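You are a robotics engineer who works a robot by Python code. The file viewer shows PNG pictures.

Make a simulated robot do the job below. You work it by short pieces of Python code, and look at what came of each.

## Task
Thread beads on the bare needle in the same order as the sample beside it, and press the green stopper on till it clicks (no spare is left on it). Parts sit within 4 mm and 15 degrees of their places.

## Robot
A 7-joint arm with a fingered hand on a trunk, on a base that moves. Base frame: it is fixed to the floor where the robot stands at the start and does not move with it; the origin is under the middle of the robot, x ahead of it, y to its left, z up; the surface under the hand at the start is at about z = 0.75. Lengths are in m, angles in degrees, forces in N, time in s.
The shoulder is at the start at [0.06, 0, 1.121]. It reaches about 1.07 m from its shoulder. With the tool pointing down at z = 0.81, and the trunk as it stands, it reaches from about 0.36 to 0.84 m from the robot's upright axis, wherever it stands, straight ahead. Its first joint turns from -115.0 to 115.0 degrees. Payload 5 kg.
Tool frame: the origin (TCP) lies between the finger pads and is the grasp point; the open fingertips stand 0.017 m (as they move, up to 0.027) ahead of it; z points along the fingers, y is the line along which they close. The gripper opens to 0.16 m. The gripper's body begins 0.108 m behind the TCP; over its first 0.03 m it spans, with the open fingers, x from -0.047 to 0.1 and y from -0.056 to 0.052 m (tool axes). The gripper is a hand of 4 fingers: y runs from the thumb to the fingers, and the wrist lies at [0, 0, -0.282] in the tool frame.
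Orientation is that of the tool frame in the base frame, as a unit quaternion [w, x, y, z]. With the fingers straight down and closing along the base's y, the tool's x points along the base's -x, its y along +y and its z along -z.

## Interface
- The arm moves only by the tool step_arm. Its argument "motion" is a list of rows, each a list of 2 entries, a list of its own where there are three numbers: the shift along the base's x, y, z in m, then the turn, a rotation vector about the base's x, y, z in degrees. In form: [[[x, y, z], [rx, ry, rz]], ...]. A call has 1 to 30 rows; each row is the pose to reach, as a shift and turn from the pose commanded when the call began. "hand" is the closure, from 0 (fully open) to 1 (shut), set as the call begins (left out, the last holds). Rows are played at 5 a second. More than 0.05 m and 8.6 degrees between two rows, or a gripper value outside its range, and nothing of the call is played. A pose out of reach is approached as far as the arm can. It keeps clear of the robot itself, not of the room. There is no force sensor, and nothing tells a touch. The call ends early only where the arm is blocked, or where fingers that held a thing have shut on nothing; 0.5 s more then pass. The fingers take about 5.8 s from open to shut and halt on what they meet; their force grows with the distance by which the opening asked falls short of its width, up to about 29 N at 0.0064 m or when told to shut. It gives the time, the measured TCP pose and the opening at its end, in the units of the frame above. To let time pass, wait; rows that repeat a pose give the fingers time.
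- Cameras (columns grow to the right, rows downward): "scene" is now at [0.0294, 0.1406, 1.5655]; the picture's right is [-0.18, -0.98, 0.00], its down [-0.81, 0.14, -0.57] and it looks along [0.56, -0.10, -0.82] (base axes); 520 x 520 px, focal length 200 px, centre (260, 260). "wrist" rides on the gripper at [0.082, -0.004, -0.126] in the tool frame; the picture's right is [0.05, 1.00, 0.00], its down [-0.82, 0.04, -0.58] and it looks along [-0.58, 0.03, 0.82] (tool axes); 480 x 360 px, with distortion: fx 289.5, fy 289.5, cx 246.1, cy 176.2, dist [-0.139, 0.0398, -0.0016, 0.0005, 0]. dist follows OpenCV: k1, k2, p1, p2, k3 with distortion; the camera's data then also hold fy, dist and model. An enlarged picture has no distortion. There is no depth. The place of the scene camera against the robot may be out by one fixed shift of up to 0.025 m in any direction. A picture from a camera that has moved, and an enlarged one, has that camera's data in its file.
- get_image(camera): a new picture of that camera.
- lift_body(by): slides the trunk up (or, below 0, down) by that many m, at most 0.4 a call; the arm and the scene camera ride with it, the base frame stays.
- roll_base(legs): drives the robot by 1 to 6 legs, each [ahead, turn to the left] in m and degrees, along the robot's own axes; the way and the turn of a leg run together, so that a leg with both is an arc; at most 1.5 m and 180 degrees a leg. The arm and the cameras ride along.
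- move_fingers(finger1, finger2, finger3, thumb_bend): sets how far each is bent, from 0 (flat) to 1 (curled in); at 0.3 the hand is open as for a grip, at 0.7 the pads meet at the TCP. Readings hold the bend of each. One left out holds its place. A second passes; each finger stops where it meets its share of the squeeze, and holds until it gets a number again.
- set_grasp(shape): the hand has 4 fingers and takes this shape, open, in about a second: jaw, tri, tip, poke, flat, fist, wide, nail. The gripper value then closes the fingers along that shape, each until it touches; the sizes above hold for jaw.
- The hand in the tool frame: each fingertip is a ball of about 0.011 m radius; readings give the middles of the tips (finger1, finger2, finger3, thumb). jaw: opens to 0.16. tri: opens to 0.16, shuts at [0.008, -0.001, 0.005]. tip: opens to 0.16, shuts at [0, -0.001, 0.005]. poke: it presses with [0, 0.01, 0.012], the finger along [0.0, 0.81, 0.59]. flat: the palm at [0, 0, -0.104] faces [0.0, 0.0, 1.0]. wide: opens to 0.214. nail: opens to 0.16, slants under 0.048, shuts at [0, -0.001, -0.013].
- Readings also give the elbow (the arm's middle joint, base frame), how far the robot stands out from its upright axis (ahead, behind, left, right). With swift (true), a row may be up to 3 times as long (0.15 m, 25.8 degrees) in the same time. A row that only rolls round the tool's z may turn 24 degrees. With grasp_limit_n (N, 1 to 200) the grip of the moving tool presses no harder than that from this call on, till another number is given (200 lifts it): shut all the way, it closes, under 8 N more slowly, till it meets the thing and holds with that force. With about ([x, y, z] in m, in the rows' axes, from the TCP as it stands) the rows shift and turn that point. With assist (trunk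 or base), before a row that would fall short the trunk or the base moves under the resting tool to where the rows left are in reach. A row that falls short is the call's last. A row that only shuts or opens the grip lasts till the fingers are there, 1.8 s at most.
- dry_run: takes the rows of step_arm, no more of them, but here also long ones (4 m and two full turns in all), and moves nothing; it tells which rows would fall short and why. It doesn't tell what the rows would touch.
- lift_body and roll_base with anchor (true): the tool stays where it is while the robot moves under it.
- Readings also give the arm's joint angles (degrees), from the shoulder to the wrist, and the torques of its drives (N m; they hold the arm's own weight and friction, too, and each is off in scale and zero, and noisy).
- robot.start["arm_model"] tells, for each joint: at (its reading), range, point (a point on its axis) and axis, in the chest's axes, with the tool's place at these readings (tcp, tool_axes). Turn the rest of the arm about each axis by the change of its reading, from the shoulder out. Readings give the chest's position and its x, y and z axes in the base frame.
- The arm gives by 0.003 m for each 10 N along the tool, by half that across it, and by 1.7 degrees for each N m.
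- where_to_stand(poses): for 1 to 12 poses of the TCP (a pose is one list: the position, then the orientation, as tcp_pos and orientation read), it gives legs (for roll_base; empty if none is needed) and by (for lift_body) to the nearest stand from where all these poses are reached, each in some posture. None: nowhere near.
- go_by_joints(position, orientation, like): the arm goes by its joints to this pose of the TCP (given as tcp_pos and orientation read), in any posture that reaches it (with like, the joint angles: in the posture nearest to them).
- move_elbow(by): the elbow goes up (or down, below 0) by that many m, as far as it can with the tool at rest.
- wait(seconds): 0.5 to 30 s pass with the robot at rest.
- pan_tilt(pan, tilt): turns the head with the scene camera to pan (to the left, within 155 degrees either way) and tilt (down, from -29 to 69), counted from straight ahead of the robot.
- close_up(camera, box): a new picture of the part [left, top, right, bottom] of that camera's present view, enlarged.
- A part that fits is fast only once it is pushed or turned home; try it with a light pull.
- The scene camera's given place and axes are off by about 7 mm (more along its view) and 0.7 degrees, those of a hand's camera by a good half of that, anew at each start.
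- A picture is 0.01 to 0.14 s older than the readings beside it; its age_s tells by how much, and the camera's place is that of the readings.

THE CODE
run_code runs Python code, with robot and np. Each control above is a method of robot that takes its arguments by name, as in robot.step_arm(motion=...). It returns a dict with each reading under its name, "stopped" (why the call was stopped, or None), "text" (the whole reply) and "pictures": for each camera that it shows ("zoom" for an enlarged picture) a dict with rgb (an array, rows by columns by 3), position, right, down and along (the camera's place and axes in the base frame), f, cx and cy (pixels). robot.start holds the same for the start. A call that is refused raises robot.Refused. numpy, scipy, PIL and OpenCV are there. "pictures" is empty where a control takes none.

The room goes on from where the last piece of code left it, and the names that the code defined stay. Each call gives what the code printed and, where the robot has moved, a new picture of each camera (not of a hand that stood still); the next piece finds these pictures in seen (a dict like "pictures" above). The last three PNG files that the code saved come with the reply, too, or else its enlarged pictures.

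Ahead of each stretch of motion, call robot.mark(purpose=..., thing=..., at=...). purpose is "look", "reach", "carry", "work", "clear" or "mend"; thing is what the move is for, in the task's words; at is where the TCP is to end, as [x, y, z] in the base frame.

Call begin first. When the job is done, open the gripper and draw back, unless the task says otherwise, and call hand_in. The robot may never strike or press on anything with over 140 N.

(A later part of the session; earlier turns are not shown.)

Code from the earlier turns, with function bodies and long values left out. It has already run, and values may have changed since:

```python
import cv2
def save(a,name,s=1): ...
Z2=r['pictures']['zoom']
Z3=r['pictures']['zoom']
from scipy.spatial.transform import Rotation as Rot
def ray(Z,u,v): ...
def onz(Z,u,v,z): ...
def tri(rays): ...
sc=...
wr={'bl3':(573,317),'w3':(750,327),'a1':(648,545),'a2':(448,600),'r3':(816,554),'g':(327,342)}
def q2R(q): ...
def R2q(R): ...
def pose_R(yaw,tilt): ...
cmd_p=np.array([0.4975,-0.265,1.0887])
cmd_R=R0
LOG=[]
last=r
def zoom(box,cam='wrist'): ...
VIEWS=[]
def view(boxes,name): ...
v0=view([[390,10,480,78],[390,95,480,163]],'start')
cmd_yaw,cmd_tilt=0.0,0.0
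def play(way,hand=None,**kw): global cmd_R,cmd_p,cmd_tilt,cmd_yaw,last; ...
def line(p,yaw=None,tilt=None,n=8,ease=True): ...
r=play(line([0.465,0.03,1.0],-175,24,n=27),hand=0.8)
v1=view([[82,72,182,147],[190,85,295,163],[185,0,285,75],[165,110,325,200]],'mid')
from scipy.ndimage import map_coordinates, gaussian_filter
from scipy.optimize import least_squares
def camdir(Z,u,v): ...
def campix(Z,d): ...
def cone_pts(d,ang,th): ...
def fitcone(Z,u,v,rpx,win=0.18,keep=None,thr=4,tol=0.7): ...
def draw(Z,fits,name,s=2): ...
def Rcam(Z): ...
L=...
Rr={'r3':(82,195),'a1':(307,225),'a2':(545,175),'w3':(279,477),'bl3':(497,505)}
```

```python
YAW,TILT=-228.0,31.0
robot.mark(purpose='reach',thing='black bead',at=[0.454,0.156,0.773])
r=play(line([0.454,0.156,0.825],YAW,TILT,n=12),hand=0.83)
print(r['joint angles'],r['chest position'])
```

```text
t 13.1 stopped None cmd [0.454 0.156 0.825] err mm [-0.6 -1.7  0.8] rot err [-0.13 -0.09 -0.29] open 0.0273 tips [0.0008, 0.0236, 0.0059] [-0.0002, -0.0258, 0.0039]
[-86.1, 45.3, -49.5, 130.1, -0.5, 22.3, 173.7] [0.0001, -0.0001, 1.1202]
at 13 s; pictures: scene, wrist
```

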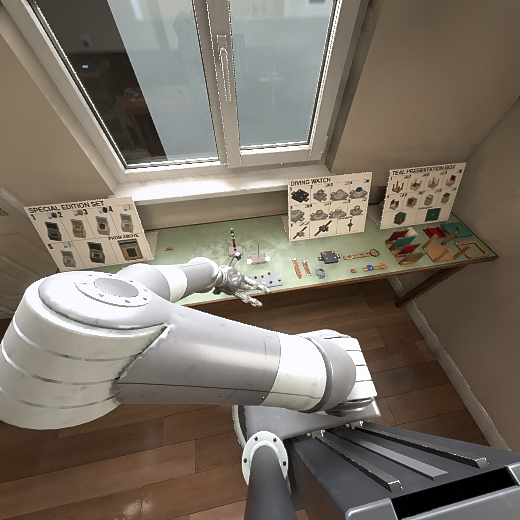

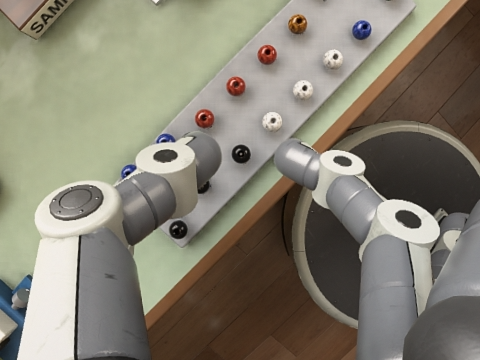

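```python
v2=view([[190,95,295,174],[215,35,320,114],[280,5,385,84],[140,200,220,260]],'hover k3')
AM=robot.start['arm_model']
def fk(q,chest_z=1.1203):
    p=np.array(AM['tcp']);R=np.array(AM['tool_axes']).T
    el=np.array(AM['point'][3])
    for i in range(6,-1,-1):
        ax=np.array(AM['axis'][i]);ax/=np.linalg.norm(ax)
        Ri=Rot.from_rotvec(ax*np.radians(q[i]-AM['at'][i])).as_matrix();o=np.array(AM['point'][i])
        p=o+Ri@(p-o);R=Ri@R
        if i<3: el=o+Ri@(el-o)
    return p+[0,0,chest_z],Rot.from_matrix(R),el+[0,0,chest_z]
print(fk(last['joint angles'])[0],last['tcp_pos'],last['elbow']); print(last['text'])
def ik(p,R,cz,j3=0,q0=[-20,20,110,-20,60,120]):
    def f(x):
        q=[x[0],x[1],j3,*x[2:]];a,b,_=fk(q,cz);return np.r_[(a-p)*10,(b*R.inv()).as_rotvec()]
    s=least_squares(f,q0);x=s.x;return np.round([x[0],x[1],j3,*x[2:]]),round(s.cost,6)
for cz in (1.12,0.97,0.87,0.8):
  for j3 in (0,-20):
    print(cz,j3)
    for p in ([0.45,0.225,0.773],[0.454,0.156,0.773],[0.46,-0.015,0.78],[0.59,0.06,0.94],[0.47,0.1,0.93]):
        print('   ',p,ik(np.array(p),pose_R(YAW,TILT),cz,j3))
```

```text
[0.4535 0.1551 0.8258] [0.4534, 0.1543, 0.8258] [0.1088, 0.2908, 1.3752]
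t: 13.1
tcp_pos: [0.4534, 0.1543, 0.8258]
orientation: [0.11, 0.879, -0.394, 0.245]
opening: 0.0273
shape: tip
bend: [0.02, 0.63, 0.02, 0.63]
fingertips: [[0.0308, 0.1256, -0.0149], [0.0008, 0.0236, 0.0059], [-0.0305, 0.1251, -0.0142], [-0.0002, -0.0258, 0.0039]]
joint angles: [-86.1, 45.3, -49.5, 130.1, -0.5, 22.3, 173.7]
joint torques: [1.14, -19.12, -7.9, -3.4, -0.3, -0.22, -0.3]
elbow: [0.1088, 0.2908, 1.3752]
joints allow a turn about the tool's z of: [60.0, -360.0]
trunk travel left (down, up): [-0.73, 0.26]
robot x, y, heading: [0.0006, 0.0005, 0.3]
stands out: [0.507, 0.302, 0.371, 0.345]
chest position: [0.0001, -0.0001, 1.1202]
chest axes: [[1.0, 0.0, 0.0002], [0.0, 1.0, -0.0001], [-0.0002, 0.0001, 1.0]]
head pan, tilt: [-10.1, 55.2]
1.12 0
    [0.45, 0.225, 0.773] (array([-49.,  42.,   0., 120., -70.,  43., 230.]), np.float64(0.0))
    [0.454, 0.156, 0.773] (array([-42.,  40.,   0., 128., -81.,  38., 238.]), np.float64(0.0))
    [0.46, -0.015, 0.78] (array([-17.,  36.,   0., 142.,  79., -35.,  93.]), np.float64(0.0))
    [0.59, 0.06, 0.94] (array([-21.,  23.,   0., 118., -62.,  45., 188.]), np.float64(0.0))
    [0.47, 0.1, 0.93] (array([-34.,  14.,   0., 134., -65.,  46., 203.]), np.float64(0.0))
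1.12 -20
    [0.45, 0.225, 0.773] (array([-67.,  45., -20., 120., -47.,  32., 217.]), np.float64(0.0))
    [0.454, 0.156, 0.773] (array([-60.,  42., -20., 128., -61.,  25., 230.]), np.float64(0.0))
    [0.46, -0.015, 0.78] (array([-37.,  38., -20., 142.,  69., -22., 102.]), np.float64(0.0))
    [0.59, 0.06, 0.94] (array([-39.,  24., -20., 118., -50.,  39., 181.]), np.float64(0.0))
    [0.47, 0.1, 0.93] (array([-52.,  15., -20., 134., -57.,  42., 200.]), np.float64(0.0))
0.97 0
    [0.45, 0.225, 0.773] (array([-49.,  22.,   0., 122., -58.,  56., 205.]), np.float64(0.0))
    [0.454, 0.156, 0.773] (array([-42.,  18.,   0., 130., -62.,  50., 206.]), np.float64(0.0))
    [0.46, -0.015, 0.78] (array([-17.,   8.,   0., 143., -74.,  36., 203.]), np.float64(0.0))
    [0.59, 0.06, 0.94] (array([-21.,  10.,   0., 110., -54.,  63., 163.]), np.float64(0.0))
    [0.47, 0.1, 0.93] (array([-34.,  -2.,   0., 126., -56.,  67., 174.]), np.float64(0.0))
0.97 -20
    [0.45, 0.225, 0.773] (array([-66.,  24., -20., 122., -48.,  51., 199.]), np.float64(0.0))
    [0.454, 0.156, 0.773] (array([-60.,  19., -20., 130., -53.,  46., 201.]), np.float64(0.0))
    [0.46, -0.015, 0.78] (array([-36.,   9., -20., 143., -70.,  33., 202.]), np.float64(0.0))
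    [0.59, 0.06, 0.94] (array([-39.,  10., -20., 110., -49.,  61., 160.]), np.float64(0.0))
    [0.47, 0.1, 0.93] (array([-54.,  -2., -20., 126., -56.,  68., 175.]), np.float64(0.0))
0.87 0
    [0.45, 0.225, 0.773] (array([-49.,  12.,   0., 119., -56.,  70., 189.]), np.float64(0.0))
    [0.454, 0.156, 0.773] (array([-42.,   6.,   0., 126., -57.,  64., 188.]), np.float64(0.0))
    [0.46, -0.015, 0.78] (array([-17.,  -6.,   0., 138., -57.,  49., 174.]), np.float64(0.0))
    [0.59, 0.06, 0.94] (array([-21.,   5.,   0., 101., -54.,  78., 149.]), np.float64(0.0))
    [0.47, 0.1, 0.93] (array([-34.,  -7.,   0., 116., -57.,  83., 159.]), np.float64(0.0))
0.87 -20
    [0.45, 0.225, 0.773] (array([-67.,  13., -20., 119., -50.,  67., 187.]), np.float64(0.0))
    [0.454, 0.156, 0.773] (array([-61.,   6., -20., 126., -54.,  62., 186.]), np.float64(0.0))
    [0.46, -0.015, 0.78] (array([-38.,  -6., -20., 138., -60.,  51., 176.]), np.float64(0.0))
    [0.59, 0.06, 0.94] (array([-40.,   6., -20., 101., -51.,  76., 147.]), np.float64(0.0))
    [0.47, 0.1, 0.93] (array([-56.,  -8., -20., 116., -60.,  85., 161.]), np.float64(0.0))
0.8 0
    [0.45, 0.225, 0.773] (array([-49.,   7.,   0., 114., -56.,  80., 179.]), np.float64(0.0))
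    [0.454, 0.156, 0.773] (array([-42.,   0.,   0., 121., -56.,  74., 177.]), np.float64(0.0))
    [0.46, -0.015, 0.78] (array([-17., -12.,   0., 133., -53.,  60., 160.]), np.float64(0.0))
    [0.59, 0.06, 0.94] (array([-21.,   4.,   0.,  92., -56.,  88., 139.]), np.float64(0.0))
    [0.47, 0.1, 0.93] (array([-34.,  -9.,   0., 107., -60.,  94., 149.]), np.float64(0.0))
0.8 -20
    [0.45, 0.225, 0.773] (array([-67.,   7., -20., 114., -53.,  78., 178.]), np.float64(0.0))
    [0.454, 0.156, 0.773] (array([-62.,   0., -20., 121., -56.,  74., 176.]), np.float64(0.0))
    [0.46, -0.015, 0.78] (array([-40., -13., -20., 132., -59.,  64., 164.]), np.float64(0.0))
    [0.59, 0.06, 0.94] (array([-40.,   5., -20.,  91., -54.,  88., 138.]), np.float64(0.0))
    [0.47, 0.1, 0.93] (array([-56.,  -9., -20., 107., -64.,  97., 151.]), np.float64(0.0))
at 13 s; pictures: 022_zoom.png, 023_zoom.png, 024_zoom.png
```

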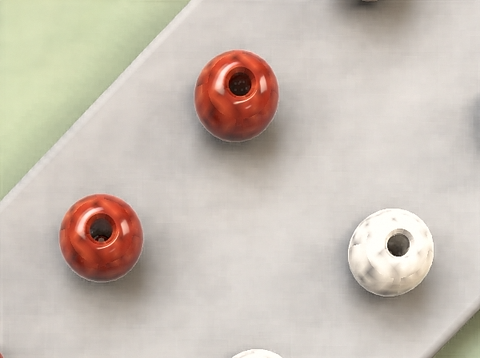

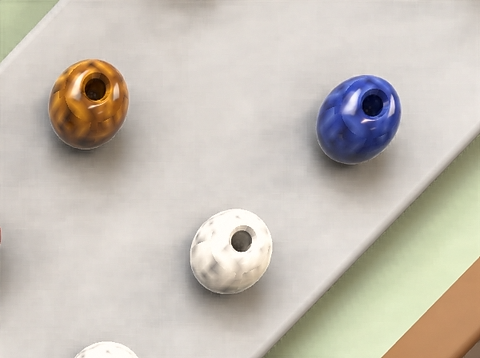

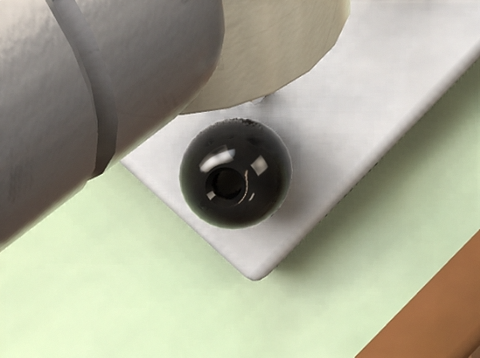

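```python
for cz in (1.12,1.02,0.92):
  for j3 in (0,-25,-50):
    print(cz,j3)
    for p in ([0.45,0.225,0.773],[0.454,0.156,0.825],[0.454,0.156,0.773],[0.46,0.03,0.773],[0.46,-0.015,0.78],[0.59,0.06,0.94],[0.47,0.1,0.93]):
        print('   ',p,ik(np.array(p),pose_R(YAW,TILT),cz,j3,q0=[-40,20,120,100,-50,50]))
```

```text
1.12 0
    [0.45, 0.225, 0.773] (array([-49.,  43.,   0., 120., 132., -43.,  72.]), np.float64(0.0))
    [0.454, 0.156, 0.825] (array([-42.,  32.,   0., 130., 128., -41.,  68.]), np.float64(0.0))
    [0.454, 0.156, 0.773] (array([-42.,  40.,   0., 128., 118., -38.,  78.]), np.float64(0.0))
    [0.46, 0.03, 0.773] (array([-24.,  37.,   0., 139.,  88., -35.,  91.]), np.float64(0.0))
    [0.46, -0.015, 0.78] (array([-17.,  36.,   0., 142.,  79., -35.,  93.]), np.float64(0.0))
    [0.59, 0.06, 0.94] (array([-21.,  23.,   0., 118., 141., -45.,  31.]), np.float64(0.0))
    [0.47, 0.1, 0.93] (array([-34.,  15.,   0., 134., 139., -46.,  48.]), np.float64(0.0))
1.12 -25
    [0.45, 0.225, 0.773] (array([-71.,  46., -25., 120., 156., -29.,  47.]), np.float64(0.0))
    [0.454, 0.156, 0.825] (array([-65.,  35., -25., 130., 144., -29.,  50.]), np.float64(0.0))
    [0.454, 0.156, 0.773] (array([-65.,  43., -25., 128., 138., -22.,  56.]), np.float64(0.0))
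    [0.46, 0.03, 0.773] (array([-49.,  41., -25., 139.,  82., -17.,  95.]), np.float64(0.0))
    [0.46, -0.015, 0.78] (array([-42.,  39., -25., 142.,  65., -19., 106.]), np.float64(0.0))
    [0.59, 0.06, 0.94] (array([-43.,  25., -25., 118., 154., -38.,  18.]), np.float64(0.0))
    [0.47, 0.1, 0.93] (array([-57.,  16., -25., 134., 146., -41.,  39.]), np.float64(0.0))
1.12 -50
    [0.45, 0.225, 0.773] (array([-92.,  59., -50., 120.,  21.,  29., 161.]), np.float64(0.0))
    [0.454, 0.156, 0.825] (array([-86.,  46., -50., 130., 193., -22.,   3.]), np.float64(0.0))
    [0.454, 0.156, 0.773] (array([-88.,  57., -50., 128.,  31.,  19., 150.]), np.float64(0.0))
    [0.46, 0.03, 0.773] (array([-74.,  55., -50., 139., 106.,  10.,  67.]), np.float64(0.0))
    [0.46, -0.015, 0.78] (array([-67.,  53., -50., 141., 133.,  12.,  31.]), np.float64(0.0))
    [0.59, 0.06, 0.94] (array([-63.,  32., -50., 118., 179., -32.,  -5.]), np.float64(0.0))
    [0.47, 0.1, 0.93] (array([-79.,  21., -50., 134., 159., -35.,  25.]), np.float64(0.0))
1.02 0
    [0.45, 0.225, 0.773] (array([-49.,  29.,   0., 123., 146., -51.,  60.]), np.float64(0.0))
    [0.454, 0.156, 0.825] (array([-42.,  17.,   0., 130., 145., -51.,  52.]), np.float64(0.0))
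    [0.454, 0.156, 0.773] (array([-42.,  25.,   0., 131., 136., -45.,  60.]), np.float64(0.0))
    [0.46, 0.03, 0.773] (array([-24.,  19.,   0., 141., 115., -36.,  61.]), np.float64(0.0))
    [0.46, -0.015, 0.78] (array([-17.,  17.,   0., 144., 108., -33.,  59.]), np.float64(0.0))
    [0.59, 0.06, 0.94] (array([-21.,  13.,   0., 114., 155., -57.,  20.]), np.float64(0.0))
    [0.47, 0.1, 0.93] (array([-34.,   3.,   0., 129., 155., -60.,  35.]), np.float64(0.0))
1.02 -25
    [0.45, 0.225, 0.773] (array([-71.,  31., -25., 123., 159., -42.,  44.]), np.float64(0.0))
    [0.454, 0.156, 0.825] (array([-65.,  19., -25., 130., 153., -45.,  43.]), np.float64(0.0))
    [0.454, 0.156, 0.773] (array([-64.,  27., -25., 131., 148., -36.,  46.]), np.float64(0.0))
    [0.46, 0.03, 0.773] (array([-48.,  21., -25., 141., 121., -27.,  52.]), np.float64(0.0))
    [0.46, -0.015, 0.78] (array([-41.,  18., -25., 144., 112., -25.,  53.]), np.float64(0.0))
    [0.59, 0.06, 0.94] (array([-43.,  14., -25., 114., 161., -53.,  13.]), np.float64(0.0))
    [0.47, 0.1, 0.93] (array([-58.,   3., -25., 129., 156., -59.,  33.]), np.float64(0.0))
1.02 -50
    [0.45, 0.225, 0.773] (array([-91.,  41., -50., 123., 188., -37.,  17.]), np.float64(0.0))
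    [0.454, 0.156, 0.825] (array([-86.,  26., -50., 130., 168., -39.,  26.]), np.float64(0.0))
    [0.454, 0.156, 0.773] (array([-86.,  36., -50., 131., 177., -29.,  17.]), np.float64(0.0))
    [0.46, 0.03, 0.773] (array([-71.,  29., -50., 141., 146., -15.,  25.]), np.float64(0.0))
    [0.46, -0.015, 0.78] (array([-64.,  25., -50., 144., 128., -13.,  34.]), np.float64(0.0))
    [0.59, 0.06, 0.94] (array([-64.,  19., -50., 114., 172., -49.,   2.]), np.float64(0.0))
    [0.47, 0.1, 0.93] (array([-82.,   4., -50., 129., 158., -57.,  31.]), np.float64(0.0))
0.92 0
    [0.45, 0.225, 0.773] (array([-49.,  17.,   0., 121., 157., -63.,  51.]), np.float64(0.0))
    [0.454, 0.156, 0.825] (array([-42.,   6.,   0., 126., 158., -64.,  42.]), np.float64(0.0))
    [0.454, 0.156, 0.773] (array([-42.,  11.,   0., 129., 152., -57.,  47.]), np.float64(0.0))
    [0.46, 0.03, 0.773] (array([-24.,   4.,   0., 139., 141., -45.,  36.]), np.float64(0.0))
    [0.46, -0.015, 0.78] (array([-17.,   1.,   0., 141., 138., -42.,  29.]), np.float64(0.0))
    [0.59, 0.06, 0.94] (array([-21.,   7.,   0., 106., 165., -70.,  14.]), np.float64(0.0))
    [0.47, 0.1, 0.93] (array([-34.,  -5.,   0., 121., 166., -75.,  28.]), np.float64(0.0))
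0.92 -25
    [0.45, 0.225, 0.773] (array([-71.,  18., -25., 121., 164., -58.,  42.]), np.float64(0.0))
    [0.454, 0.156, 0.825] (array([-65.,   7., -25., 126., 161., -62.,  39.]), np.float64(0.0))
    [0.454, 0.156, 0.773] (array([-65.,  13., -25., 129., 157., -53.,  41.]), np.float64(0.0))
    [0.46, 0.03, 0.773] (array([-49.,   4., -25., 139., 142., -44.,  34.]), np.float64(0.0))
    [0.46, -0.015, 0.78] (array([-42.,   1., -25., 141., 139., -42.,  29.]), np.float64(0.0))
    [0.59, 0.06, 0.94] (array([-44.,   8., -25., 106., 169., -68.,  11.]), np.float64(0.0))
    [0.47, 0.1, 0.93] (array([-60.,  -6., -25., 121., 165., -77.,  31.]), np.float64(0.0))
0.92 -50
    [0.45, 0.225, 0.773] (array([-92.,  24., -50., 121., 176., -53.,  29.]), np.float64(0.0))
    [0.454, 0.156, 0.825] (array([-89.,   9., -50., 126., 164., -60.,  34.]), np.float64(0.0))
    [0.454, 0.156, 0.773] (array([-87.,  17., -50., 129., 165., -48.,  31.]), np.float64(0.0))
    [0.46, 0.03, 0.773] (array([-73.,   6., -50., 139., 145., -42.,  30.]), np.float64(0.0))
    [0.46, -0.015, 0.78] (array([-67.,   1., -50., 141., 139., -41.,  28.]), np.float64(0.0))
    [0.59, 0.06, 0.94] (array([-66.,  11., -50., 106., 174., -66.,   5.]), np.float64(0.0))
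    [0.47, 0.1, 0.93] (array([-88.,  -8., -50., 121., 162., -80.,  36.]), np.float64(0.0))
at 13 s; pictures: none, as the robot has not moved
```

```python
qa=np.array(last['joint angles'])
for tgt,j3 in (([0.454,0.156,0.825],0),([0.454,0.156,0.85],0),([0.454,0.156,0.825],8)):
    qb=ik(np.array(tgt),pose_R(YAW,TILT),1.1203,j3,q0=[-40,20,120,100,-50,50])[0]; print(qb)
    for s in np.linspace(0,1,9):
        p,R,_=fk(qa+(qb-qa)*s); T=p+R.apply(np.array(last['fingertips']+[[0.1,0,-0.126]]))
        print(round(s,2),p,'tips z',T[:,2].round(3),'x',T[:,0].round(3))
```

```text
[-42.  32.   0. 130. 128. -41.  68.]
0.0 [0.4535 0.1551 0.8258] tips z [0.855 0.821 0.822 0.822 0.985] x [0.372 0.438 0.338 0.474 0.467]
0.12 [0.4523 0.1929 0.799 ] tips z [0.816 0.792 0.79  0.797 0.954] x [0.378 0.438 0.341 0.472 0.473]
0.25 [0.4604 0.2236 0.7876] tips z [0.791 0.779 0.769 0.788 0.939] x [0.392 0.447 0.352 0.479 0.48 ]
0.38 [0.4747 0.2416 0.7873] tips z [0.78  0.776 0.759 0.79  0.936] x [0.409 0.463 0.369 0.493 0.487]
0.5 [0.4896 0.2444 0.7935] tips z [0.781 0.782 0.758 0.798 0.942] x [0.424 0.478 0.386 0.507 0.492]
0.62 [0.4993 0.2327 0.8023] tips z [0.791 0.791 0.764 0.806 0.953] x [0.431 0.488 0.395 0.517 0.494]
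0.75 [0.4983 0.2104 0.8107] tips z [0.807 0.8   0.777 0.814 0.965] x [0.425 0.486 0.392 0.517 0.49 ]
0.88 [0.4829 0.1834 0.8178] tips z [0.828 0.81  0.796 0.818 0.976] x [0.405 0.469 0.372 0.503 0.48 ]
1.0 [0.4521 0.1584 0.8243] tips z [0.853 0.82  0.821 0.821 0.984] x [0.372 0.437 0.337 0.472 0.467]
[-42.  28.   0. 131. 132. -43.  64.]
0.0 [0.4535 0.1551 0.8258] tips z [0.855 0.821 0.822 0.822 0.985] x [0.372 0.438 0.338 0.474 0.467]
0.12 [0.4526 0.1955 0.801 ] tips z [0.817 0.794 0.792 0.799 0.956] x [0.379 0.439 0.341 0.472 0.473]
0.25 [0.462  0.2279 0.7931] tips z [0.795 0.784 0.773 0.794 0.944] x [0.394 0.449 0.354 0.48  0.48 ]
0.38 [0.4779 0.2462 0.7971] tips z [0.787 0.786 0.766 0.8   0.945] x [0.412 0.466 0.373 0.496 0.488]
0.5 [0.4941 0.2478 0.8078] tips z [0.793 0.796 0.769 0.813 0.955] x [0.429 0.483 0.392 0.512 0.494]
0.62 [0.504  0.2339 0.8205] tips z [0.807 0.808 0.78  0.825 0.97 ] x [0.436 0.493 0.401 0.522 0.495]
0.75 [0.5018 0.2093 0.8321] tips z [0.827 0.821 0.797 0.835 0.986] x [0.428 0.49  0.396 0.521 0.49 ]
0.88 [0.4841 0.1806 0.8414] tips z [0.851 0.833 0.819 0.842 1.   ] x [0.405 0.471 0.373 0.504 0.48 ]
1.0 [0.4501 0.1552 0.8496] tips z [0.879 0.845 0.847 0.846 1.009] x [0.37  0.435 0.335 0.47  0.465]
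[-34.  32.   8. 130. 125. -45.  72.]
0.0 [0.4535 0.1551 0.8258] tips z [0.855 0.821 0.822 0.822 0.985] x [0.372 0.438 0.338 0.474 0.467]
0.12 [0.4514 0.1923 0.7954] tips z [0.812 0.789 0.787 0.794 0.951] x [0.378 0.437 0.34  0.471 0.473]
0.25 [0.4589 0.2229 0.7815] tips z [0.785 0.772 0.764 0.782 0.932] x [0.39  0.446 0.35  0.477 0.479]
0.38 [0.4729 0.2411 0.78  ] tips z [0.773 0.769 0.752 0.783 0.928] x [0.406 0.461 0.367 0.491 0.486]
0.5 [0.4882 0.2439 0.7861] tips z [0.773 0.774 0.75  0.79  0.933] x [0.421 0.477 0.384 0.506 0.492]
0.62 [0.4987 0.2321 0.7957] tips z [0.783 0.784 0.757 0.8   0.945] x [0.429 0.487 0.394 0.517 0.493]
0.75 [0.4986 0.2093 0.806 ] tips z [0.801 0.795 0.772 0.809 0.959] x [0.424 0.486 0.391 0.518 0.49 ]
0.88 [0.4844 0.1815 0.8159] tips z [0.825 0.808 0.793 0.816 0.974] x [0.405 0.471 0.372 0.504 0.481]
1.0 [0.4551 0.1553 0.826 ] tips z [0.854 0.821 0.822 0.823 0.985] x [0.373 0.44  0.339 0.476 0.469]
at 13 s; pictures: none, as the robot has not moved
```

```python
robot.mark(purpose='mend',thing='black bead',at=[0.454,0.156,0.87])
r=play(line([0.454,0.13,0.90],YAW+12,TILT,n=5))
print(r['joint angles'],r['chest position'])
qa=np.array(last['joint angles'])
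for tgt,j3 in (([0.454,0.156,0.87],0),):
    qb=ik(np.array(tgt),pose_R(YAW,TILT),r['chest position'][2],j3,q0=[-40,20,120,100,-50,50])[0]; print(qb)
    for s in np.linspace(0,1,9):
        p,R,_=fk(qa+(qb-qa)*s,r['chest position'][2]); T=p+R.apply(np.array(last['fingertips']+[[0.1,0,-0.126]]))
        print(round(s,2),p,'tips z',T[:,2].round(3),'x',T[:,0].round(3))
```

```text
t 14.6 stopped None cmd [0.454 0.13  0.9  ] err mm [-1.5  0.4  1.4] rot err [-0.01  0.04  0.33] open 0.0273 tips [0.0008, 0.0236, 0.0059] [-0.0002, -0.0258, 0.0039]
[-97.9, 35.0, -66.6, 138.5, 2.6, 19.2, 152.3] [0.0003, 0.0, 1.1203]
[-42.  25.   0. 131. 136. -45.  60.]
0.0 [0.4535 0.1308 0.9011] tips z [0.93  0.896 0.897 0.898 1.061] x [0.396 0.443 0.353 0.47  0.47 ]
0.12 [0.464  0.171  0.8769] tips z [0.891 0.87  0.863 0.876 1.034] x [0.413 0.455 0.369 0.479 0.481]
0.25 [0.4794 0.2011 0.8657] tips z [0.867 0.856 0.84  0.867 1.02 ] x [0.431 0.471 0.388 0.494 0.491]
0.38 [0.4966 0.2174 0.8634] tips z [0.856 0.852 0.828 0.867 1.016] x [0.448 0.489 0.407 0.511 0.499]
0.5 [0.5107 0.2189 0.8657] tips z [0.855 0.854 0.825 0.87  1.018] x [0.458 0.503 0.42  0.526 0.502]
0.62 [0.5165 0.2078 0.8688] tips z [0.861 0.858 0.828 0.873 1.022] x [0.457 0.507 0.421 0.533 0.501]
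0.75 [0.5096 0.1892 0.8704] tips z [0.871 0.861 0.836 0.873 1.027] x [0.441 0.499 0.408 0.527 0.494]
0.88 [0.4875 0.1695 0.8703] tips z [0.884 0.863 0.849 0.87  1.029] x [0.411 0.475 0.378 0.507 0.482]
1.0 [0.4503 0.1554 0.8703] tips z [0.9   0.866 0.868 0.867 1.03 ] x [0.371 0.435 0.335 0.471 0.465]
at 15 s; pictures: scene, wrist
```

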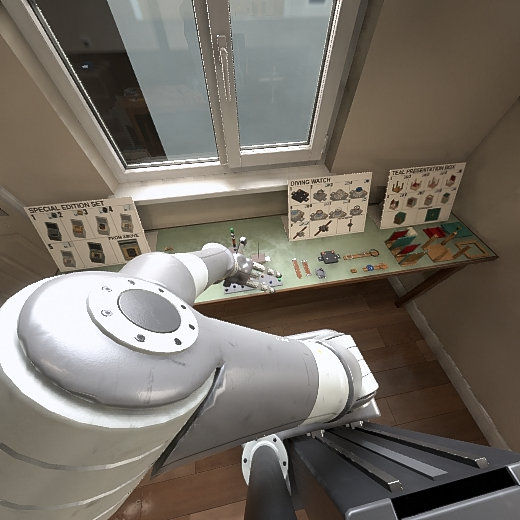

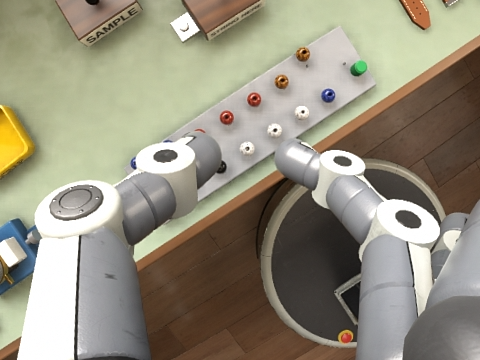

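```python
v3=view([[212,80,317,159],[270,40,375,119],[165,0,270,79]],'high')
tp=np.array([0.454,0.156,0.865])
r=robot.go_by_joints(position=tp.tolist(),orientation=R2q(pose_R(YAW,TILT)),like=[-42,25,0,131,136,-45,60])
last=r; cmd_p=tp; cmd_yaw,cmd_tilt=YAW,TILT; cmd_R=pose_R(YAW,TILT)
print(r['text'])
```

```text
t: 19.4
tcp_pos: [0.4546, 0.1562, 0.8652]
orientation: [0.107, 0.88, -0.39, 0.247]
opening: 0.0273
shape: tip
bend: [0.02, 0.63, 0.02, 0.63]
fingertips: [[0.0308, 0.1256, -0.0149], [0.0008, 0.0236, 0.0059], [-0.0305, 0.1251, -0.0142], [-0.0002, -0.0258, 0.0039]]
joint angles: [-43.3, 25.8, -1.7, 130.9, 134.7, -43.5, 61.0]
joint torques: [0.82, -20.18, -1.6, -5.6, -0.14, -1.08, -0.32]
elbow: [0.2097, 0.1404, 1.4519]
trunk travel left (down, up): [-0.73, 0.26]
robot x, y, heading: [0.0006, 0.0005, 0.3]
stands out: [0.507, 0.302, 0.345, 0.345]
chest position: [0.0004, 0.0, 1.1203]
chest axes: [[1.0, 0.0, 0.0], [0.0, 1.0, -0.0002], [0.0, 0.0002, 1.0]]
head pan, tilt: [-10.1, 55.2]
at 19 s; pictures: scene, wrist, 027_zoom.png, 028_zoom.png, 029_zoom.png
```

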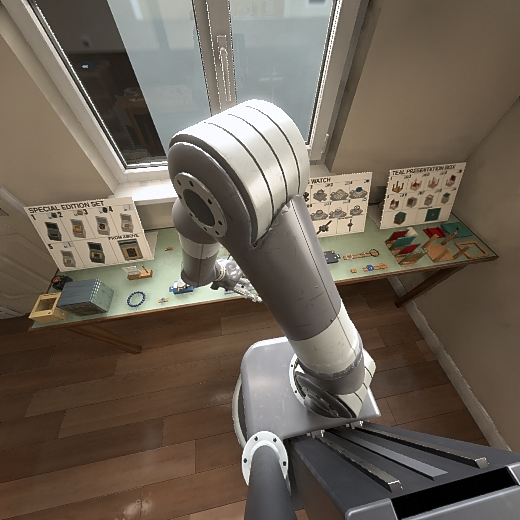

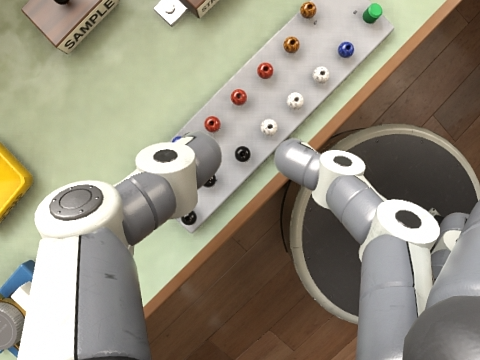

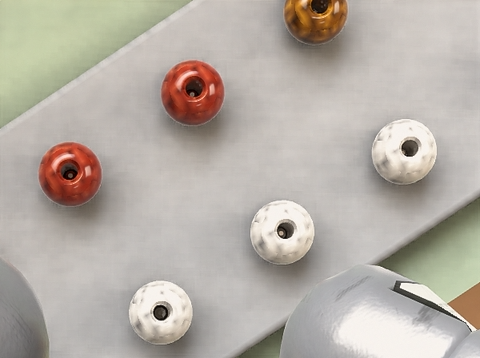

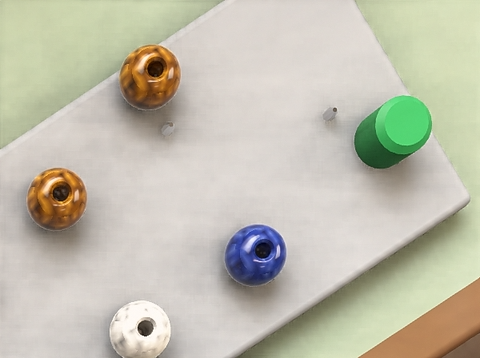

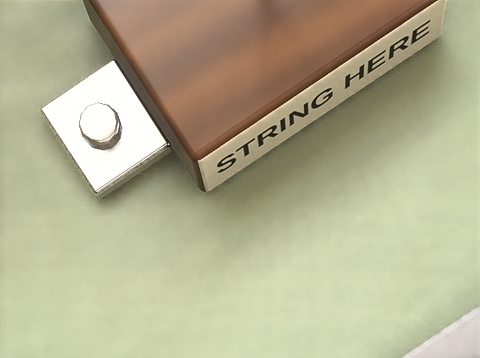

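```python
v4=view([[195,85,300,164],[250,30,360,112],[290,0,395,79],[160,170,240,230]],'hover k3 b')
for v in VIEWS:
    Z=v['Z'][0]; Rc=Rot.from_matrix(Rcam(Z))
    print(v['name'],v['R'].inv().apply(Z['position']-v['p']),(v['R'].inv()*Rc).as_rotvec(degrees=True), (v['cmd_R'].inv()*Rc).as_rotvec(degrees=True))
Rm0=Rot.from_rotvec(np.mean([(v['R'].inv()*Rot.from_matrix(Rcam(v['Z'][0]))).as_rotvec() for v in VIEWS],0))
tm=np.array([0.082,-0.004,-0.126]); Rm=Rm0
B={k:onz(Z2,sc[k][0]/2,sc[k][1]/2,0.765)+[0.008,0.009,-0.002] for k in sc if k!='g'}
init={2:[{'k3':None},{'r2':(101,238),'r3':(236,96),'w2':(391,252)},{'a1':(89,104),'bl3':(359,119),'w3':(231,251)},{'k1':(236,173)}],
      3:[{'r2':(70,174),'r3':(192,92),'w1':(160,312),'w2':(281,232),'w3':(404,151)},{'a1':(57,199),'a2':(151,77),'bl3':(255,255)}]}
W=robot.start['pictures']['wrist']; K=np.array([[289.5,0,246.1],[0,289.5,176.2],[0,0,1]]); DIST=np.array(W['dist'])
def rawdir(u,v):
    x=cv2.undistortPoints(np.array([[[u,v]]],float),K,DIST)[0,0]; d=np.array([x[0],x[1],1]); return d/np.linalg.norm(d)
def rawpix(d): return cv2.projectPoints(np.array([d],float),np.zeros(3),np.zeros(3),K,DIST)[0][0,0]
def fit_dir(v,k,d,dist,win=0.25):
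    best=None
    for Z in v['Z']:
        u=campix(Z,d); rp=0.007/dist*Z['f']/d[2]**1.5; H,Wd=Z['rgb'].shape[:2]
        m=min(u[0],u[1],Wd-u[0],H-u[1])-rp
        if best is None or m>best[0]: best=(m,Z,u,rp)
    if best[0]<0: return
    o=fitcone(best[1],*best[2],best[3],win=win); o['f']=best[1]['f']
    v.setdefault('obs',{})[k]=o; return o
raw={2:{'k3':(241,154),'r1':(205,118),'r2':(236,86),'r3':(267,55),'a1':(298,24),'w1':(272,121),'w2':(303,90),'w3':(333,59),'bl3':(362,29),'k1':(178,230)},
     3:{'r2':(227,117),'r3':(254,99),'a1':(282,82),'a2':(303,54),'w1':(247,149),'w2':(275,131),'w3':(302,113),'bl3':(328,96)},
     4:{'k3':(243,154),'r1':(212,124),'r2':(239,97),'r3':(265,71),'a1':(292,45),'a2':(308,10),'w1':(269,127),'w2':(296,101),'w3':(321,74),'bl3':(346,49)}}
for i in raw:
    v=VIEWS[i]
    for k,uv in raw[i].items():
        o=fit_dir(v,k,rawdir(*uv),np.linalg.norm(B[k]-v['Z'][0]['position']))
    print(i,{k:o['n'] for k,o in v['obs'].items()})
def toolR(v): return Rot.from_matrix(Rcam(v['Z'][0]))*Rm0.inv()
def bundle(views,verbose=True):
    global tm,Rm,DIA
    keys=list(B); nv=len(views)
    def unpack(x):
        return x[:3],Rm0*Rot.from_rotvec(x[3:6]),x[6],x[7],x[8:10],x[10:10+2*len(keys)].reshape(-1,2),x[10+2*len(keys):].reshape(nv,6)
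    def f(x):
        t,R,z,dia,bias,xy,dp=unpack(x); res=[(t-[0.082,-0.004,-0.126])/0.004,x[3:6]/np.radians(0.5),[(dia-0.014)/0.0003],bias/0.5]
        for v,e in zip(views,dp):
            Rt=Rot.from_rotvec(e[3:])*toolR(v); p=v['p']+e[:3]
            res+= [e[:3]/0.0004,e[3:]/np.radians(0.15)]
            c=p+Rt.apply(t); Rc=(Rt*R).as_matrix()
            for k,o in v['obs'].items():
                if o['n']<60: continue
                X=Rc.T@(np.r_[xy[keys.index(k)],z]-c); D=np.linalg.norm(X)
                res+=[(X/D-o['d'])[:2]/0.0002,[(np.arcsin(dia/2/D)+bias[int(k[0]=='w')]/o.get('f',1270)-o['a'])/0.00015]]
        return np.concatenate(res)
    x0=np.r_[tm,0,0,0,B['k3'][2],0.014,0,0,np.array([B[k][:2] for k in keys]).ravel(),np.zeros(6*nv)]
    s=least_squares(f,x0,loss='soft_l1',f_scale=2,x_scale=0.001)
    tm,Rm,z,DIA,bias,xy,dp=unpack(s.x)
    sd=np.sqrt(np.diag(np.linalg.inv(s.jac.T@s.jac)))
    for k,a in zip(keys,xy): B[k]=np.r_[a,z]
    for v,e in zip(views,dp): v['e']=e
    if verbose:
        print('cost',s.cost,len(s.fun),'tm',tm,'+-',sd[:3],'rot',np.degrees(s.x[3:6]),'z',z,sd[6],'dia',DIA,bias)
        for v,e in zip(views,dp): print(v['name'],e[:3]*1000,np.degrees(e[3:]))
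bundle(VIEWS)
for k in B: print(k,B[k])
draw(v4['Z'][0],[],'a.png');
```

```text
start [ 0.084  -0.0052 -0.1249] [-28.1282 -26.5078  84.1722] [-28.2146 -26.5984  84.1509]
mid [ 0.0811 -0.003  -0.1248] [-28.0602 -26.6092  84.0258] [-28.4102 -26.6378  84.2   ]
hover k3 [ 0.0818 -0.004  -0.125 ] [-28.2092 -26.7999  84.0825] [-28.1816 -26.6301  84.3925]
high [ 0.0818 -0.004  -0.1232] [-28.0944 -26.7822  84.0857] [-28.0518 -26.8137  83.7561]
hover k3 b [ 0.082  -0.0031 -0.126 ] [-28.2182 -26.72    84.0289] [-27.7716 -26.7448  83.8761]
2 {'k3': 120, 'r1': 119, 'r2': 120, 'r3': 117, 'a1': 103, 'w1': 120, 'w2': 120, 'w3': 119, 'bl3': 103, 'k1': 116}
3 {'r2': 120, 'r3': 120, 'a1': 120, 'a2': 114, 'w1': 120, 'w2': 120, 'w3': 115, 'bl3': 120}
4 {'k3': 120, 'r1': 120, 'r2': 120, 'r3': 120, 'a1': 116, 'a2': 98, 'w1': 119, 'w2': 119, 'w3': 120, 'bl3': 111}
cost 11.625449964923474 177 tm [ 0.0797 -0.0048 -0.126 ] +- [0.0016 0.0008 0.0032] rot [-0.159   0.0501  0.0225] z 0.7671743479625937 0.0030433600802675332 dia 0.013833310426534913 [-0.4448  0.4272]
start [ 0.0037 -0.0054 -0.0098] [-0.0035 -0.0159  0.0424]
mid [-0.1008  0.0359  0.1058] [-0.0303  0.0587  0.0297]
hover k3 [0.0712 0.5858 0.0406] [-0.0104 -0.0258  0.0167]
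high [ 0.3647 -0.2886 -0.2193] [ 0.0041 -0.0567 -0.0734]
hover k3 b [-0.3318 -0.242   0.0763] [-0.0067  0.006  -0.0115]
bl1 [0.5053 0.2201 0.7672]
bl2 [0.5017 0.1859 0.7672]
r1 [0.4936 0.1542 0.7672]
r2 [0.4937 0.1222 0.7672]
r3 [0.4938 0.0902 0.7672]
a1 [0.4938 0.0582 0.7672]
a2 [0.5052 0.0254 0.7672]
k1 [0.4522 0.226  0.7672]
k2 [0.4635 0.1903 0.7672]
k3 [0.4577 0.1541 0.7672]
w1 [0.4577 0.1221 0.7672]
w2 [0.4577 0.0902 0.7672]
w3 [0.4578 0.0582 0.7672]
bl3 [0.4579 0.0261 0.7672]
at 19 s; pictures: a.png
```

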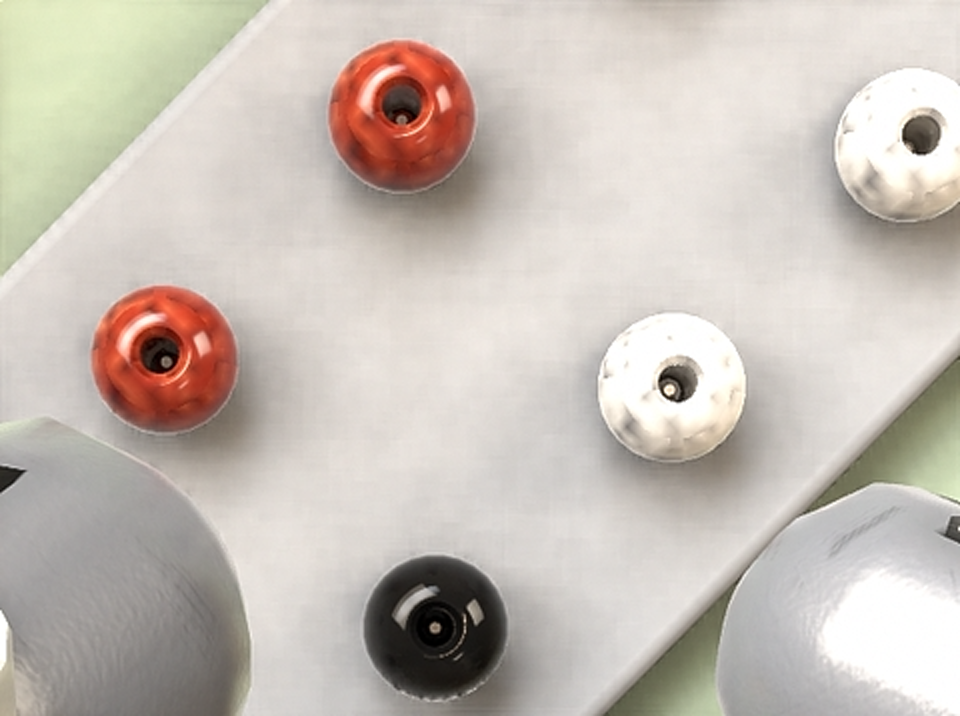

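```python
Zf=zoom([165,105,325,225])
ft=fitcone(Zf,*campix(Zf,rawdir(199,155)),68,keep=lambda t:(t<45)|(t>275),win=0.15,tol=1.0)
ff=fitcone(Zf,*campix(Zf,rawdir(296,159)),60,keep=lambda t:(t>130)&(t<270),win=0.15,tol=1.0)
draw(Zf,[ft,ff],'a.png')
for o,T in ((ft,last['fingertips'][3]),(ff,last['fingertips'][1])):
    X=Rm.inv().apply(np.array(T)-tm); D=np.linalg.norm(X)
    print(o['n'],'pred',campix(Zf,X),'obs',o['uv'],'rad',D*np.sin(o['a']),'tool pos at that dist',tm+Rm.apply(o['d']*D),T)
# open hand, first picture
und=cv2.undistort(np.ascontiguousarray(W['rgb']).astype(np.uint8),K,DIST)
im=cv2.resize(und,None,fx=3,fy=3,interpolation=cv2.INTER_CUBIC)
Zu={'f':289.5,'cx':246.1,'cy':176.2}
for T,rad in zip(robot.start['fingertips'],(0.011,0.011,0.011,0.0125)):
    X=Rm.inv().apply(np.array(T)-tm); D=np.linalg.norm(X)
    for p in campix(Zu,cone_pts(X/D,np.full(60,np.arcsin(rad/D)),np.linspace(0,6.28,60))): cv2.circle(im,(int(p[0]*3),int(p[1]*3)),1,(255,0,0),-1)
save(im[200:800],'b.png')
```

```text
37 pred [101.3255 150.1808] obs [ 99.1928 155.0659] rad 0.01286578657469207 tool pos at that dist [-0.0009 -0.0261  0.0034] [-0.0002, -0.0258, 0.0039]
40 pred [376.072  151.5482] obs [384.2172 160.4998] rad 0.01052421503711595 tool pos at that dist [-0.0004  0.0251  0.0049] [0.0008, 0.0236, 0.0059]
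at 19 s; pictures: a.png, b.png
```

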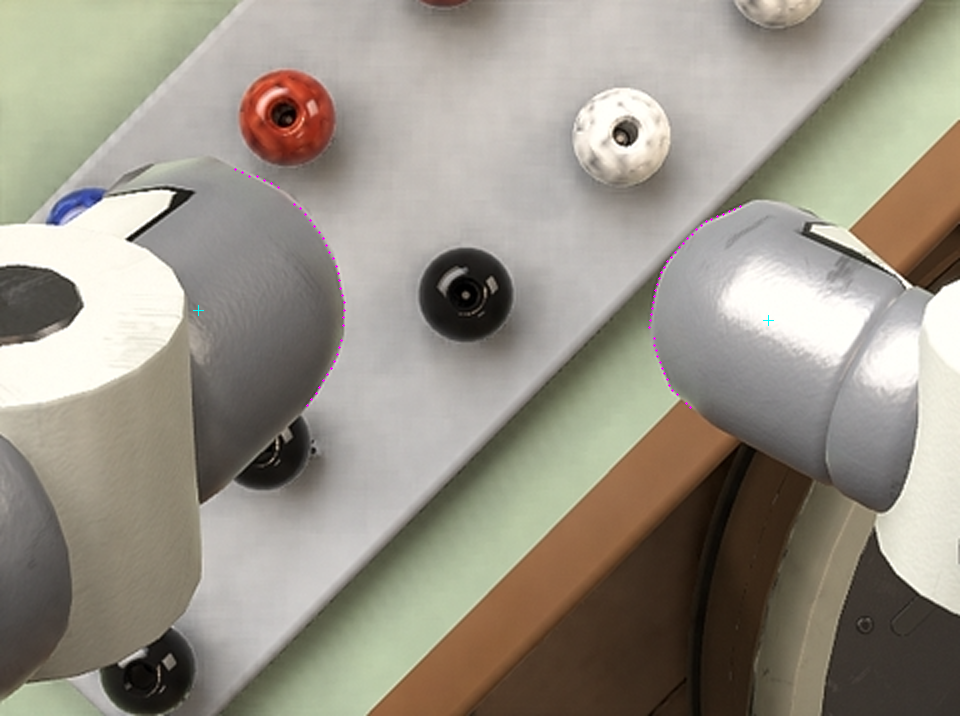

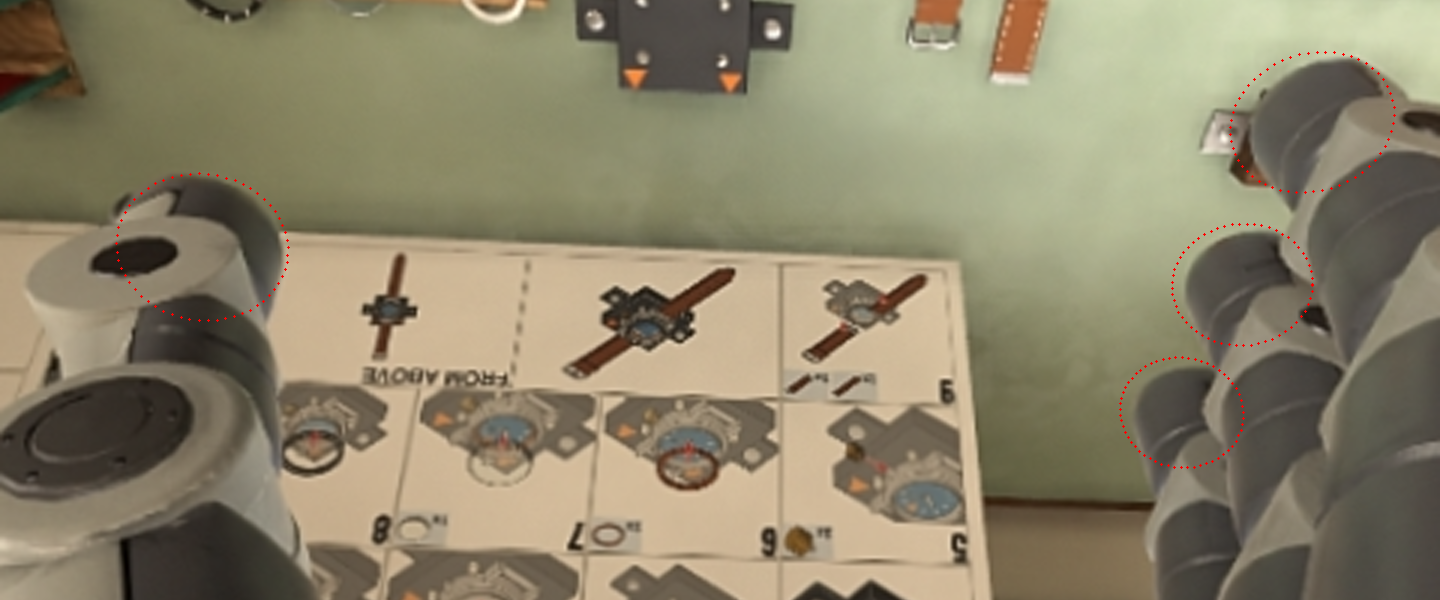

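```python
import inspect
TM_PRIOR=np.array([0.0793,-0.0053,-0.1235]); TM_SD=0.0008
def bundle(views,verbose=True):
    global tm,Rm,DIA,BIAS
    keys=list(B); nv=len(views)
    def unpack(x):
        return x[:3],Rm0*Rot.from_rotvec(x[3:6]),x[6],x[7],x[8:10],x[10:10+2*len(keys)].reshape(-1,2),x[10+2*len(keys):].reshape(nv,6)
    def f(x):
        t,R,z,dia,bias,xy,dp=unpack(x); res=[(t-TM_PRIOR)/TM_SD,x[3:6]/np.radians(0.5),[(dia-0.014)/0.0003],bias/0.5]
        for v,e in zip(views,dp):
            Rt=Rot.from_rotvec(e[3:])*toolR(v); p=v['p']+e[:3]
            res+= [e[:3]/0.0004,e[3:]/np.radians(0.1)]
            c=p+Rt.apply(t); Rc=(Rt*R).as_matrix()
            for k,o in v['obs'].items():
                if o['n']<60: continue
                X=Rc.T@(np.r_[xy[keys.index(k)],z]-c); D=np.linalg.norm(X)
                res+=[(X/D-o['d'])[:2]/0.0002,[(np.arcsin(dia/2/D)+bias[int(k[0]=='w')]/o.get('f',1270)-o['a'])/0.00015]]
        return np.concatenate(res)
    x0=np.r_[tm,0,0,0,B['k3'][2],0.014,0,0,np.array([B[k][:2] for k in keys]).ravel(),np.zeros(6*nv)]
    s=least_squares(f,x0,loss='soft_l1',f_scale=2,x_scale=0.001)
    tm,Rm,z,DIA,BIAS,xy,dp=unpack(s.x)
    for k,a in zip(keys,xy): B[k]=np.r_[a,z]
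    for v,e in zip(views,dp): v['e']=e
    if verbose:
        print('cost',s.cost,len(s.fun),'tm',tm,'rot',np.degrees(s.x[3:6]),'z',z,'dia',DIA,BIAS)
        for v,e in zip(views,dp): print(v['name'],e[:3]*1000,np.degrees(e[3:]))
bundle(VIEWS)
GOFF=np.array([0,0,0.005])
def grasp_p(k,z,yaw=None):
    p=B[k]-pose_R(YAW if yaw is None else yaw,TILT).apply(GOFF); p[2]=z; return p
print(B['k3'],grasp_p('k3',0.785))
robot.mark(purpose='reach',thing='black bead',at=grasp_p('k3',0.775).tolist())
r=play(line(grasp_p('k3',0.785),n=6),hand=0.86)
```

```text
cost 12.018531496943844 177 tm [ 0.079  -0.005  -0.1236] rot [-0.1737  0.1144 -0.0136] z 0.7651485665587557 dia 0.0138075703520401 [-0.4297  0.4459]
start [ 0.0116  0.0056 -0.0519] [-0.0217 -0.0084  0.0222]
mid [-0.0775 -0.074   0.1304] [-0.0274  0.0218  0.0268]
hover k3 [0.0434 0.6331 0.0821] [-0.0085 -0.0178  0.0185]
high [ 0.3833 -0.2622 -0.2409] [ 0.007  -0.0303 -0.0666]
hover k3 b [-0.3536 -0.1839  0.0723] [-0.0021  0.0023 -0.0077]
[0.4581 0.1537 0.7651] [0.4563 0.1556 0.785 ]
t 21.0 stopped None cmd [0.4563 0.1556 0.785 ] err mm [ 3.1717 -2.4394  0.2   ] rot err [-0.07  0.19 -0.03] open 0.0208 tips [0.0, 0.022, 0.0073] [-0.0002, -0.0243, 0.0044]
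at 21 s; pictures: scene, wrist
```

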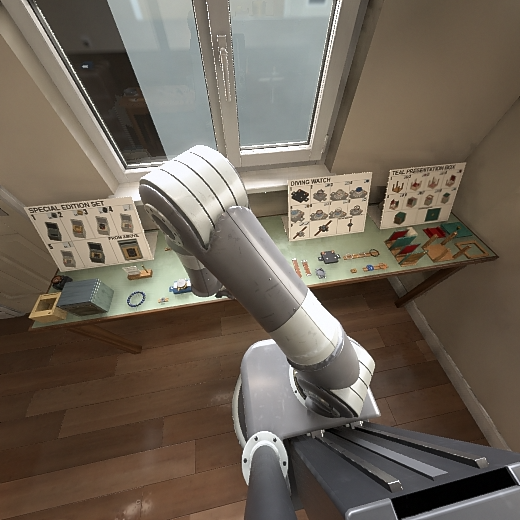

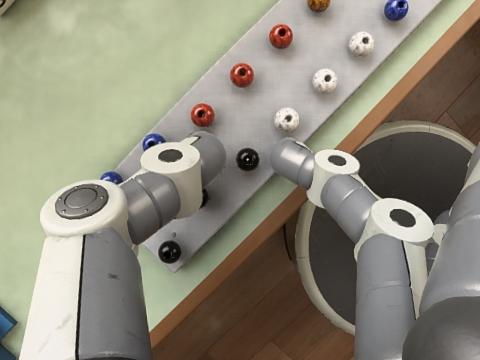

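```python
g=robot.get_image(camera='wrist'); print(g['text'], g['pictures']['wrist']['position'], last['pictures'].keys()); print(last['text'])
print(last['pictures']['wrist']['position'] if 'wrist' in last['pictures'] else None)
GONE=set()
def campose(p,R): return p+R.apply(tm),R*Rm
def boxat(uv,w=80):
    h=w*0.75; l=np.clip(uv[0]-w/2,0,480-w); t=np.clip(uv[1]-h/2,0,360-h); return [l,t,l+w,t+h]
def locate(name,keys=None,maxn=6,show=None):
    p=np.array(last['tcp_pos']);R=q2R(last['orientation']); c,Rc=campose(p,R)
    ks=[]
    for k in (keys or B):
        if k in GONE: continue
        X=Rc.inv().apply(B[k]-c); uv=rawpix(X)
        if abs(X[0]/X[2])>1 or abs(X[1]/X[2])>1: continue
        if keys or (16<uv[0]<464 and 16<uv[1]<344 and (uv[1]<120 or abs(uv[0]-247)<12+max(0,uv[1]-175)*1.1)): ks.append((np.hypot(*(uv-[246,160])),k,uv,X))
    ks=sorted(ks,key=lambda a:a[0])[:maxn]
    v=view([boxat(a[2]) for a in ks],name); v['obs']={}
    for a,Z in zip(ks,v['Z']):
        X=a[3];D=np.linalg.norm(X);d=X/D; best=None
        for du in ([0,0],[20,0],[-20,0],[0,20],[0,-20],[25,25],[-25,25],[25,-25],[-25,-25],[0,40],[0,-40],[40,0],[-40,0]):
            try: o=fitcone(Z,*(campix(Z,d)+du),0.0069/D*Z['f']/d[2]**1.5,win=0.3)
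            except Exception as e: continue
            if abs(o['a']*D/0.0069-1)<0.06 and (best is None or o['n']>best['n']): best=o
            if best is not None and best['n']>85: break
        if best is not None: best['f']=Z['f']; v['obs'][a[1]]=best
    def f(e):
        Rt=Rot.from_rotvec(e[3:])*toolR(v); c,Rc=campose(v['p']+e[:3],Rt); res=[e[:3]/0.003,e[3:]/np.radians(0.1)]
        for k,o in v['obs'].items():
            if o['n']<45: continue
            X=Rc.inv().apply(B[k]-c);D=np.linalg.norm(X)
            res+=[(X/D-o['d'])[:2]/0.0003,[(np.arcsin(DIA/2/D)+BIAS[int(k[0]=='w')]/o['f']-o['a'])/0.0002]]
        return np.concatenate(res)
    s=least_squares(f,np.zeros(6),loss='soft_l1',x_scale=0.001)
    v['pv']=v['p']+s.x[:3]; v['Rv']=Rot.from_rotvec(s.x[3:])*toolR(v)
    print('locate',{k:o['n'] for k,o in v['obs'].items()},'cost',round(s.cost,1),'tcp',v['pv'],'vs read',s.x[:3]*1000,'vs cmd',(v['pv']-cmd_p)*1000)
    if show: draw(v['Z'][0],[v['obs'][ks[0][1]]] if ks[0][1] in v['obs'] else [],show)
    return v
v=locate('k3 low',show='a.png')
print(v['Rv'].inv().apply(B['k3']-v['pv']))
```

```text
taken [0.465  0.1533 0.9352] dict_keys([])
t: 21.0
tcp_pos: [0.4595, 0.1532, 0.7852]
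orientation: [0.11, 0.881, -0.392, 0.243]
opening: 0.0208
shape: tip
bend: [0.03, 0.64, 0.03, 0.65]
fingertips: [[0.0299, 0.1223, -0.0127], [0.0, 0.022, 0.0073], [-0.0296, 0.1224, -0.0115], [-0.0002, -0.0243, 0.0044]]
joint angles: [-45.9, 38.4, -5.3, 128.3, 123.1, -35.3, 71.4]
joint torques: [0.55, -22.78, -2.91, -3.52, -0.13, -0.97, -0.21]
elbow: [0.2509, 0.1928, 1.4003]
joints allow a turn about the tool's z of: [140.0, -260.0]
trunk travel left (down, up): [-0.73, 0.26]
robot x, y, heading: [0.0006, 0.0005, 0.3]
stands out: [0.511, 0.302, 0.345, 0.345]
chest position: [0.0001, -0.0002, 1.1203]
chest axes: [[1.0, 0.0, 0.0002], [0.0, 1.0, 0.0], [-0.0002, 0.0, 1.0]]
head pan, tilt: [-10.1, 55.2]
None
locate {'k3': 94, 'r1': 96, 'r2': 99, 'w2': 120, 'k1': 111, 'r3': 99} cost 1.8 tcp [0.4581 0.1549 0.7849] vs read [-1.355   1.7359 -0.3473] vs cmd [ 1.8167 -0.7035 -0.1473]
[-0.0094  0.0009  0.0173]
at 21 s; pictures: a.png
```

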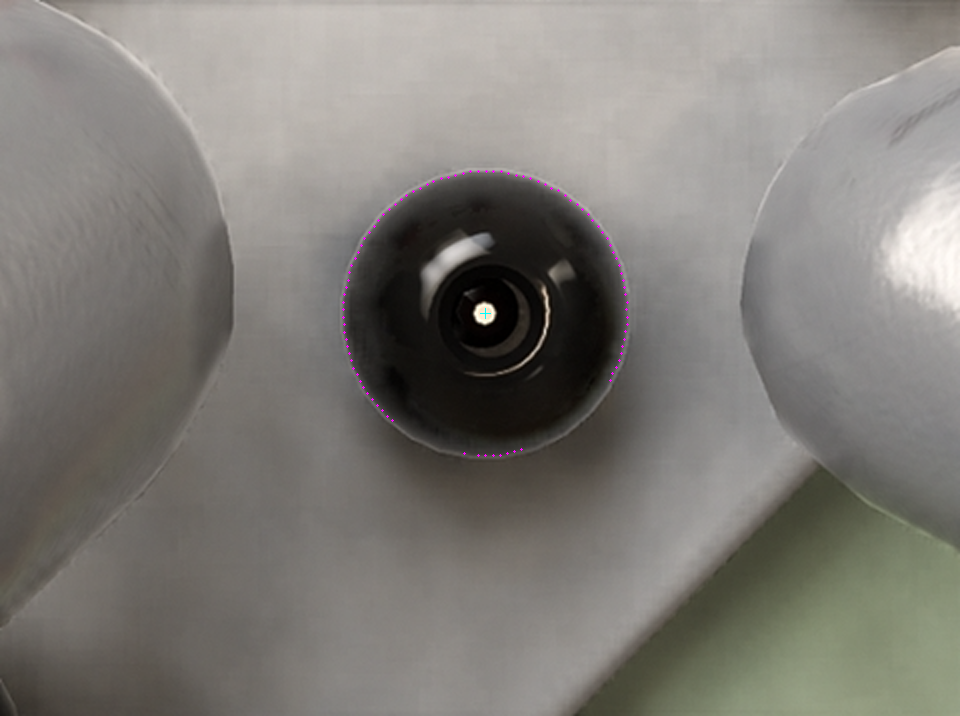

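```python
r=play(line(cmd_p+[-0.0015,0.0007,-0.0098],n=3))
v=locate('k3 grasp',show='a.png')
print(v['Rv'].inv().apply(B['k3']-v['pv']), r['joint torques'])
```

```text
t 22.1 stopped None cmd [0.4548 0.1563 0.7752] err mm [2.2717 1.0606 2.3   ] rot err [ 0.06 -0.42 -0.08] open 0.0214 tips [0.0, 0.022, 0.0073] [-0.0007, -0.0233, 0.0046]
locate {'k3': 90, 'w1': 120, 'r1': 96, 'r2': 102, 'k1': 105, 'w2': 119} cost 4.5 tcp [0.4572 0.1559 0.7779] vs read [ 0.0883 -1.5251  0.3803] vs cmd [ 2.36   -0.4645  2.6803]
[-0.0047  0.0009  0.012 ] [-0.21, -18.81, -1.06, -1.73, 0.33, 0.3, -0.43]
at 22 s; pictures: scene, wrist, a.png
```

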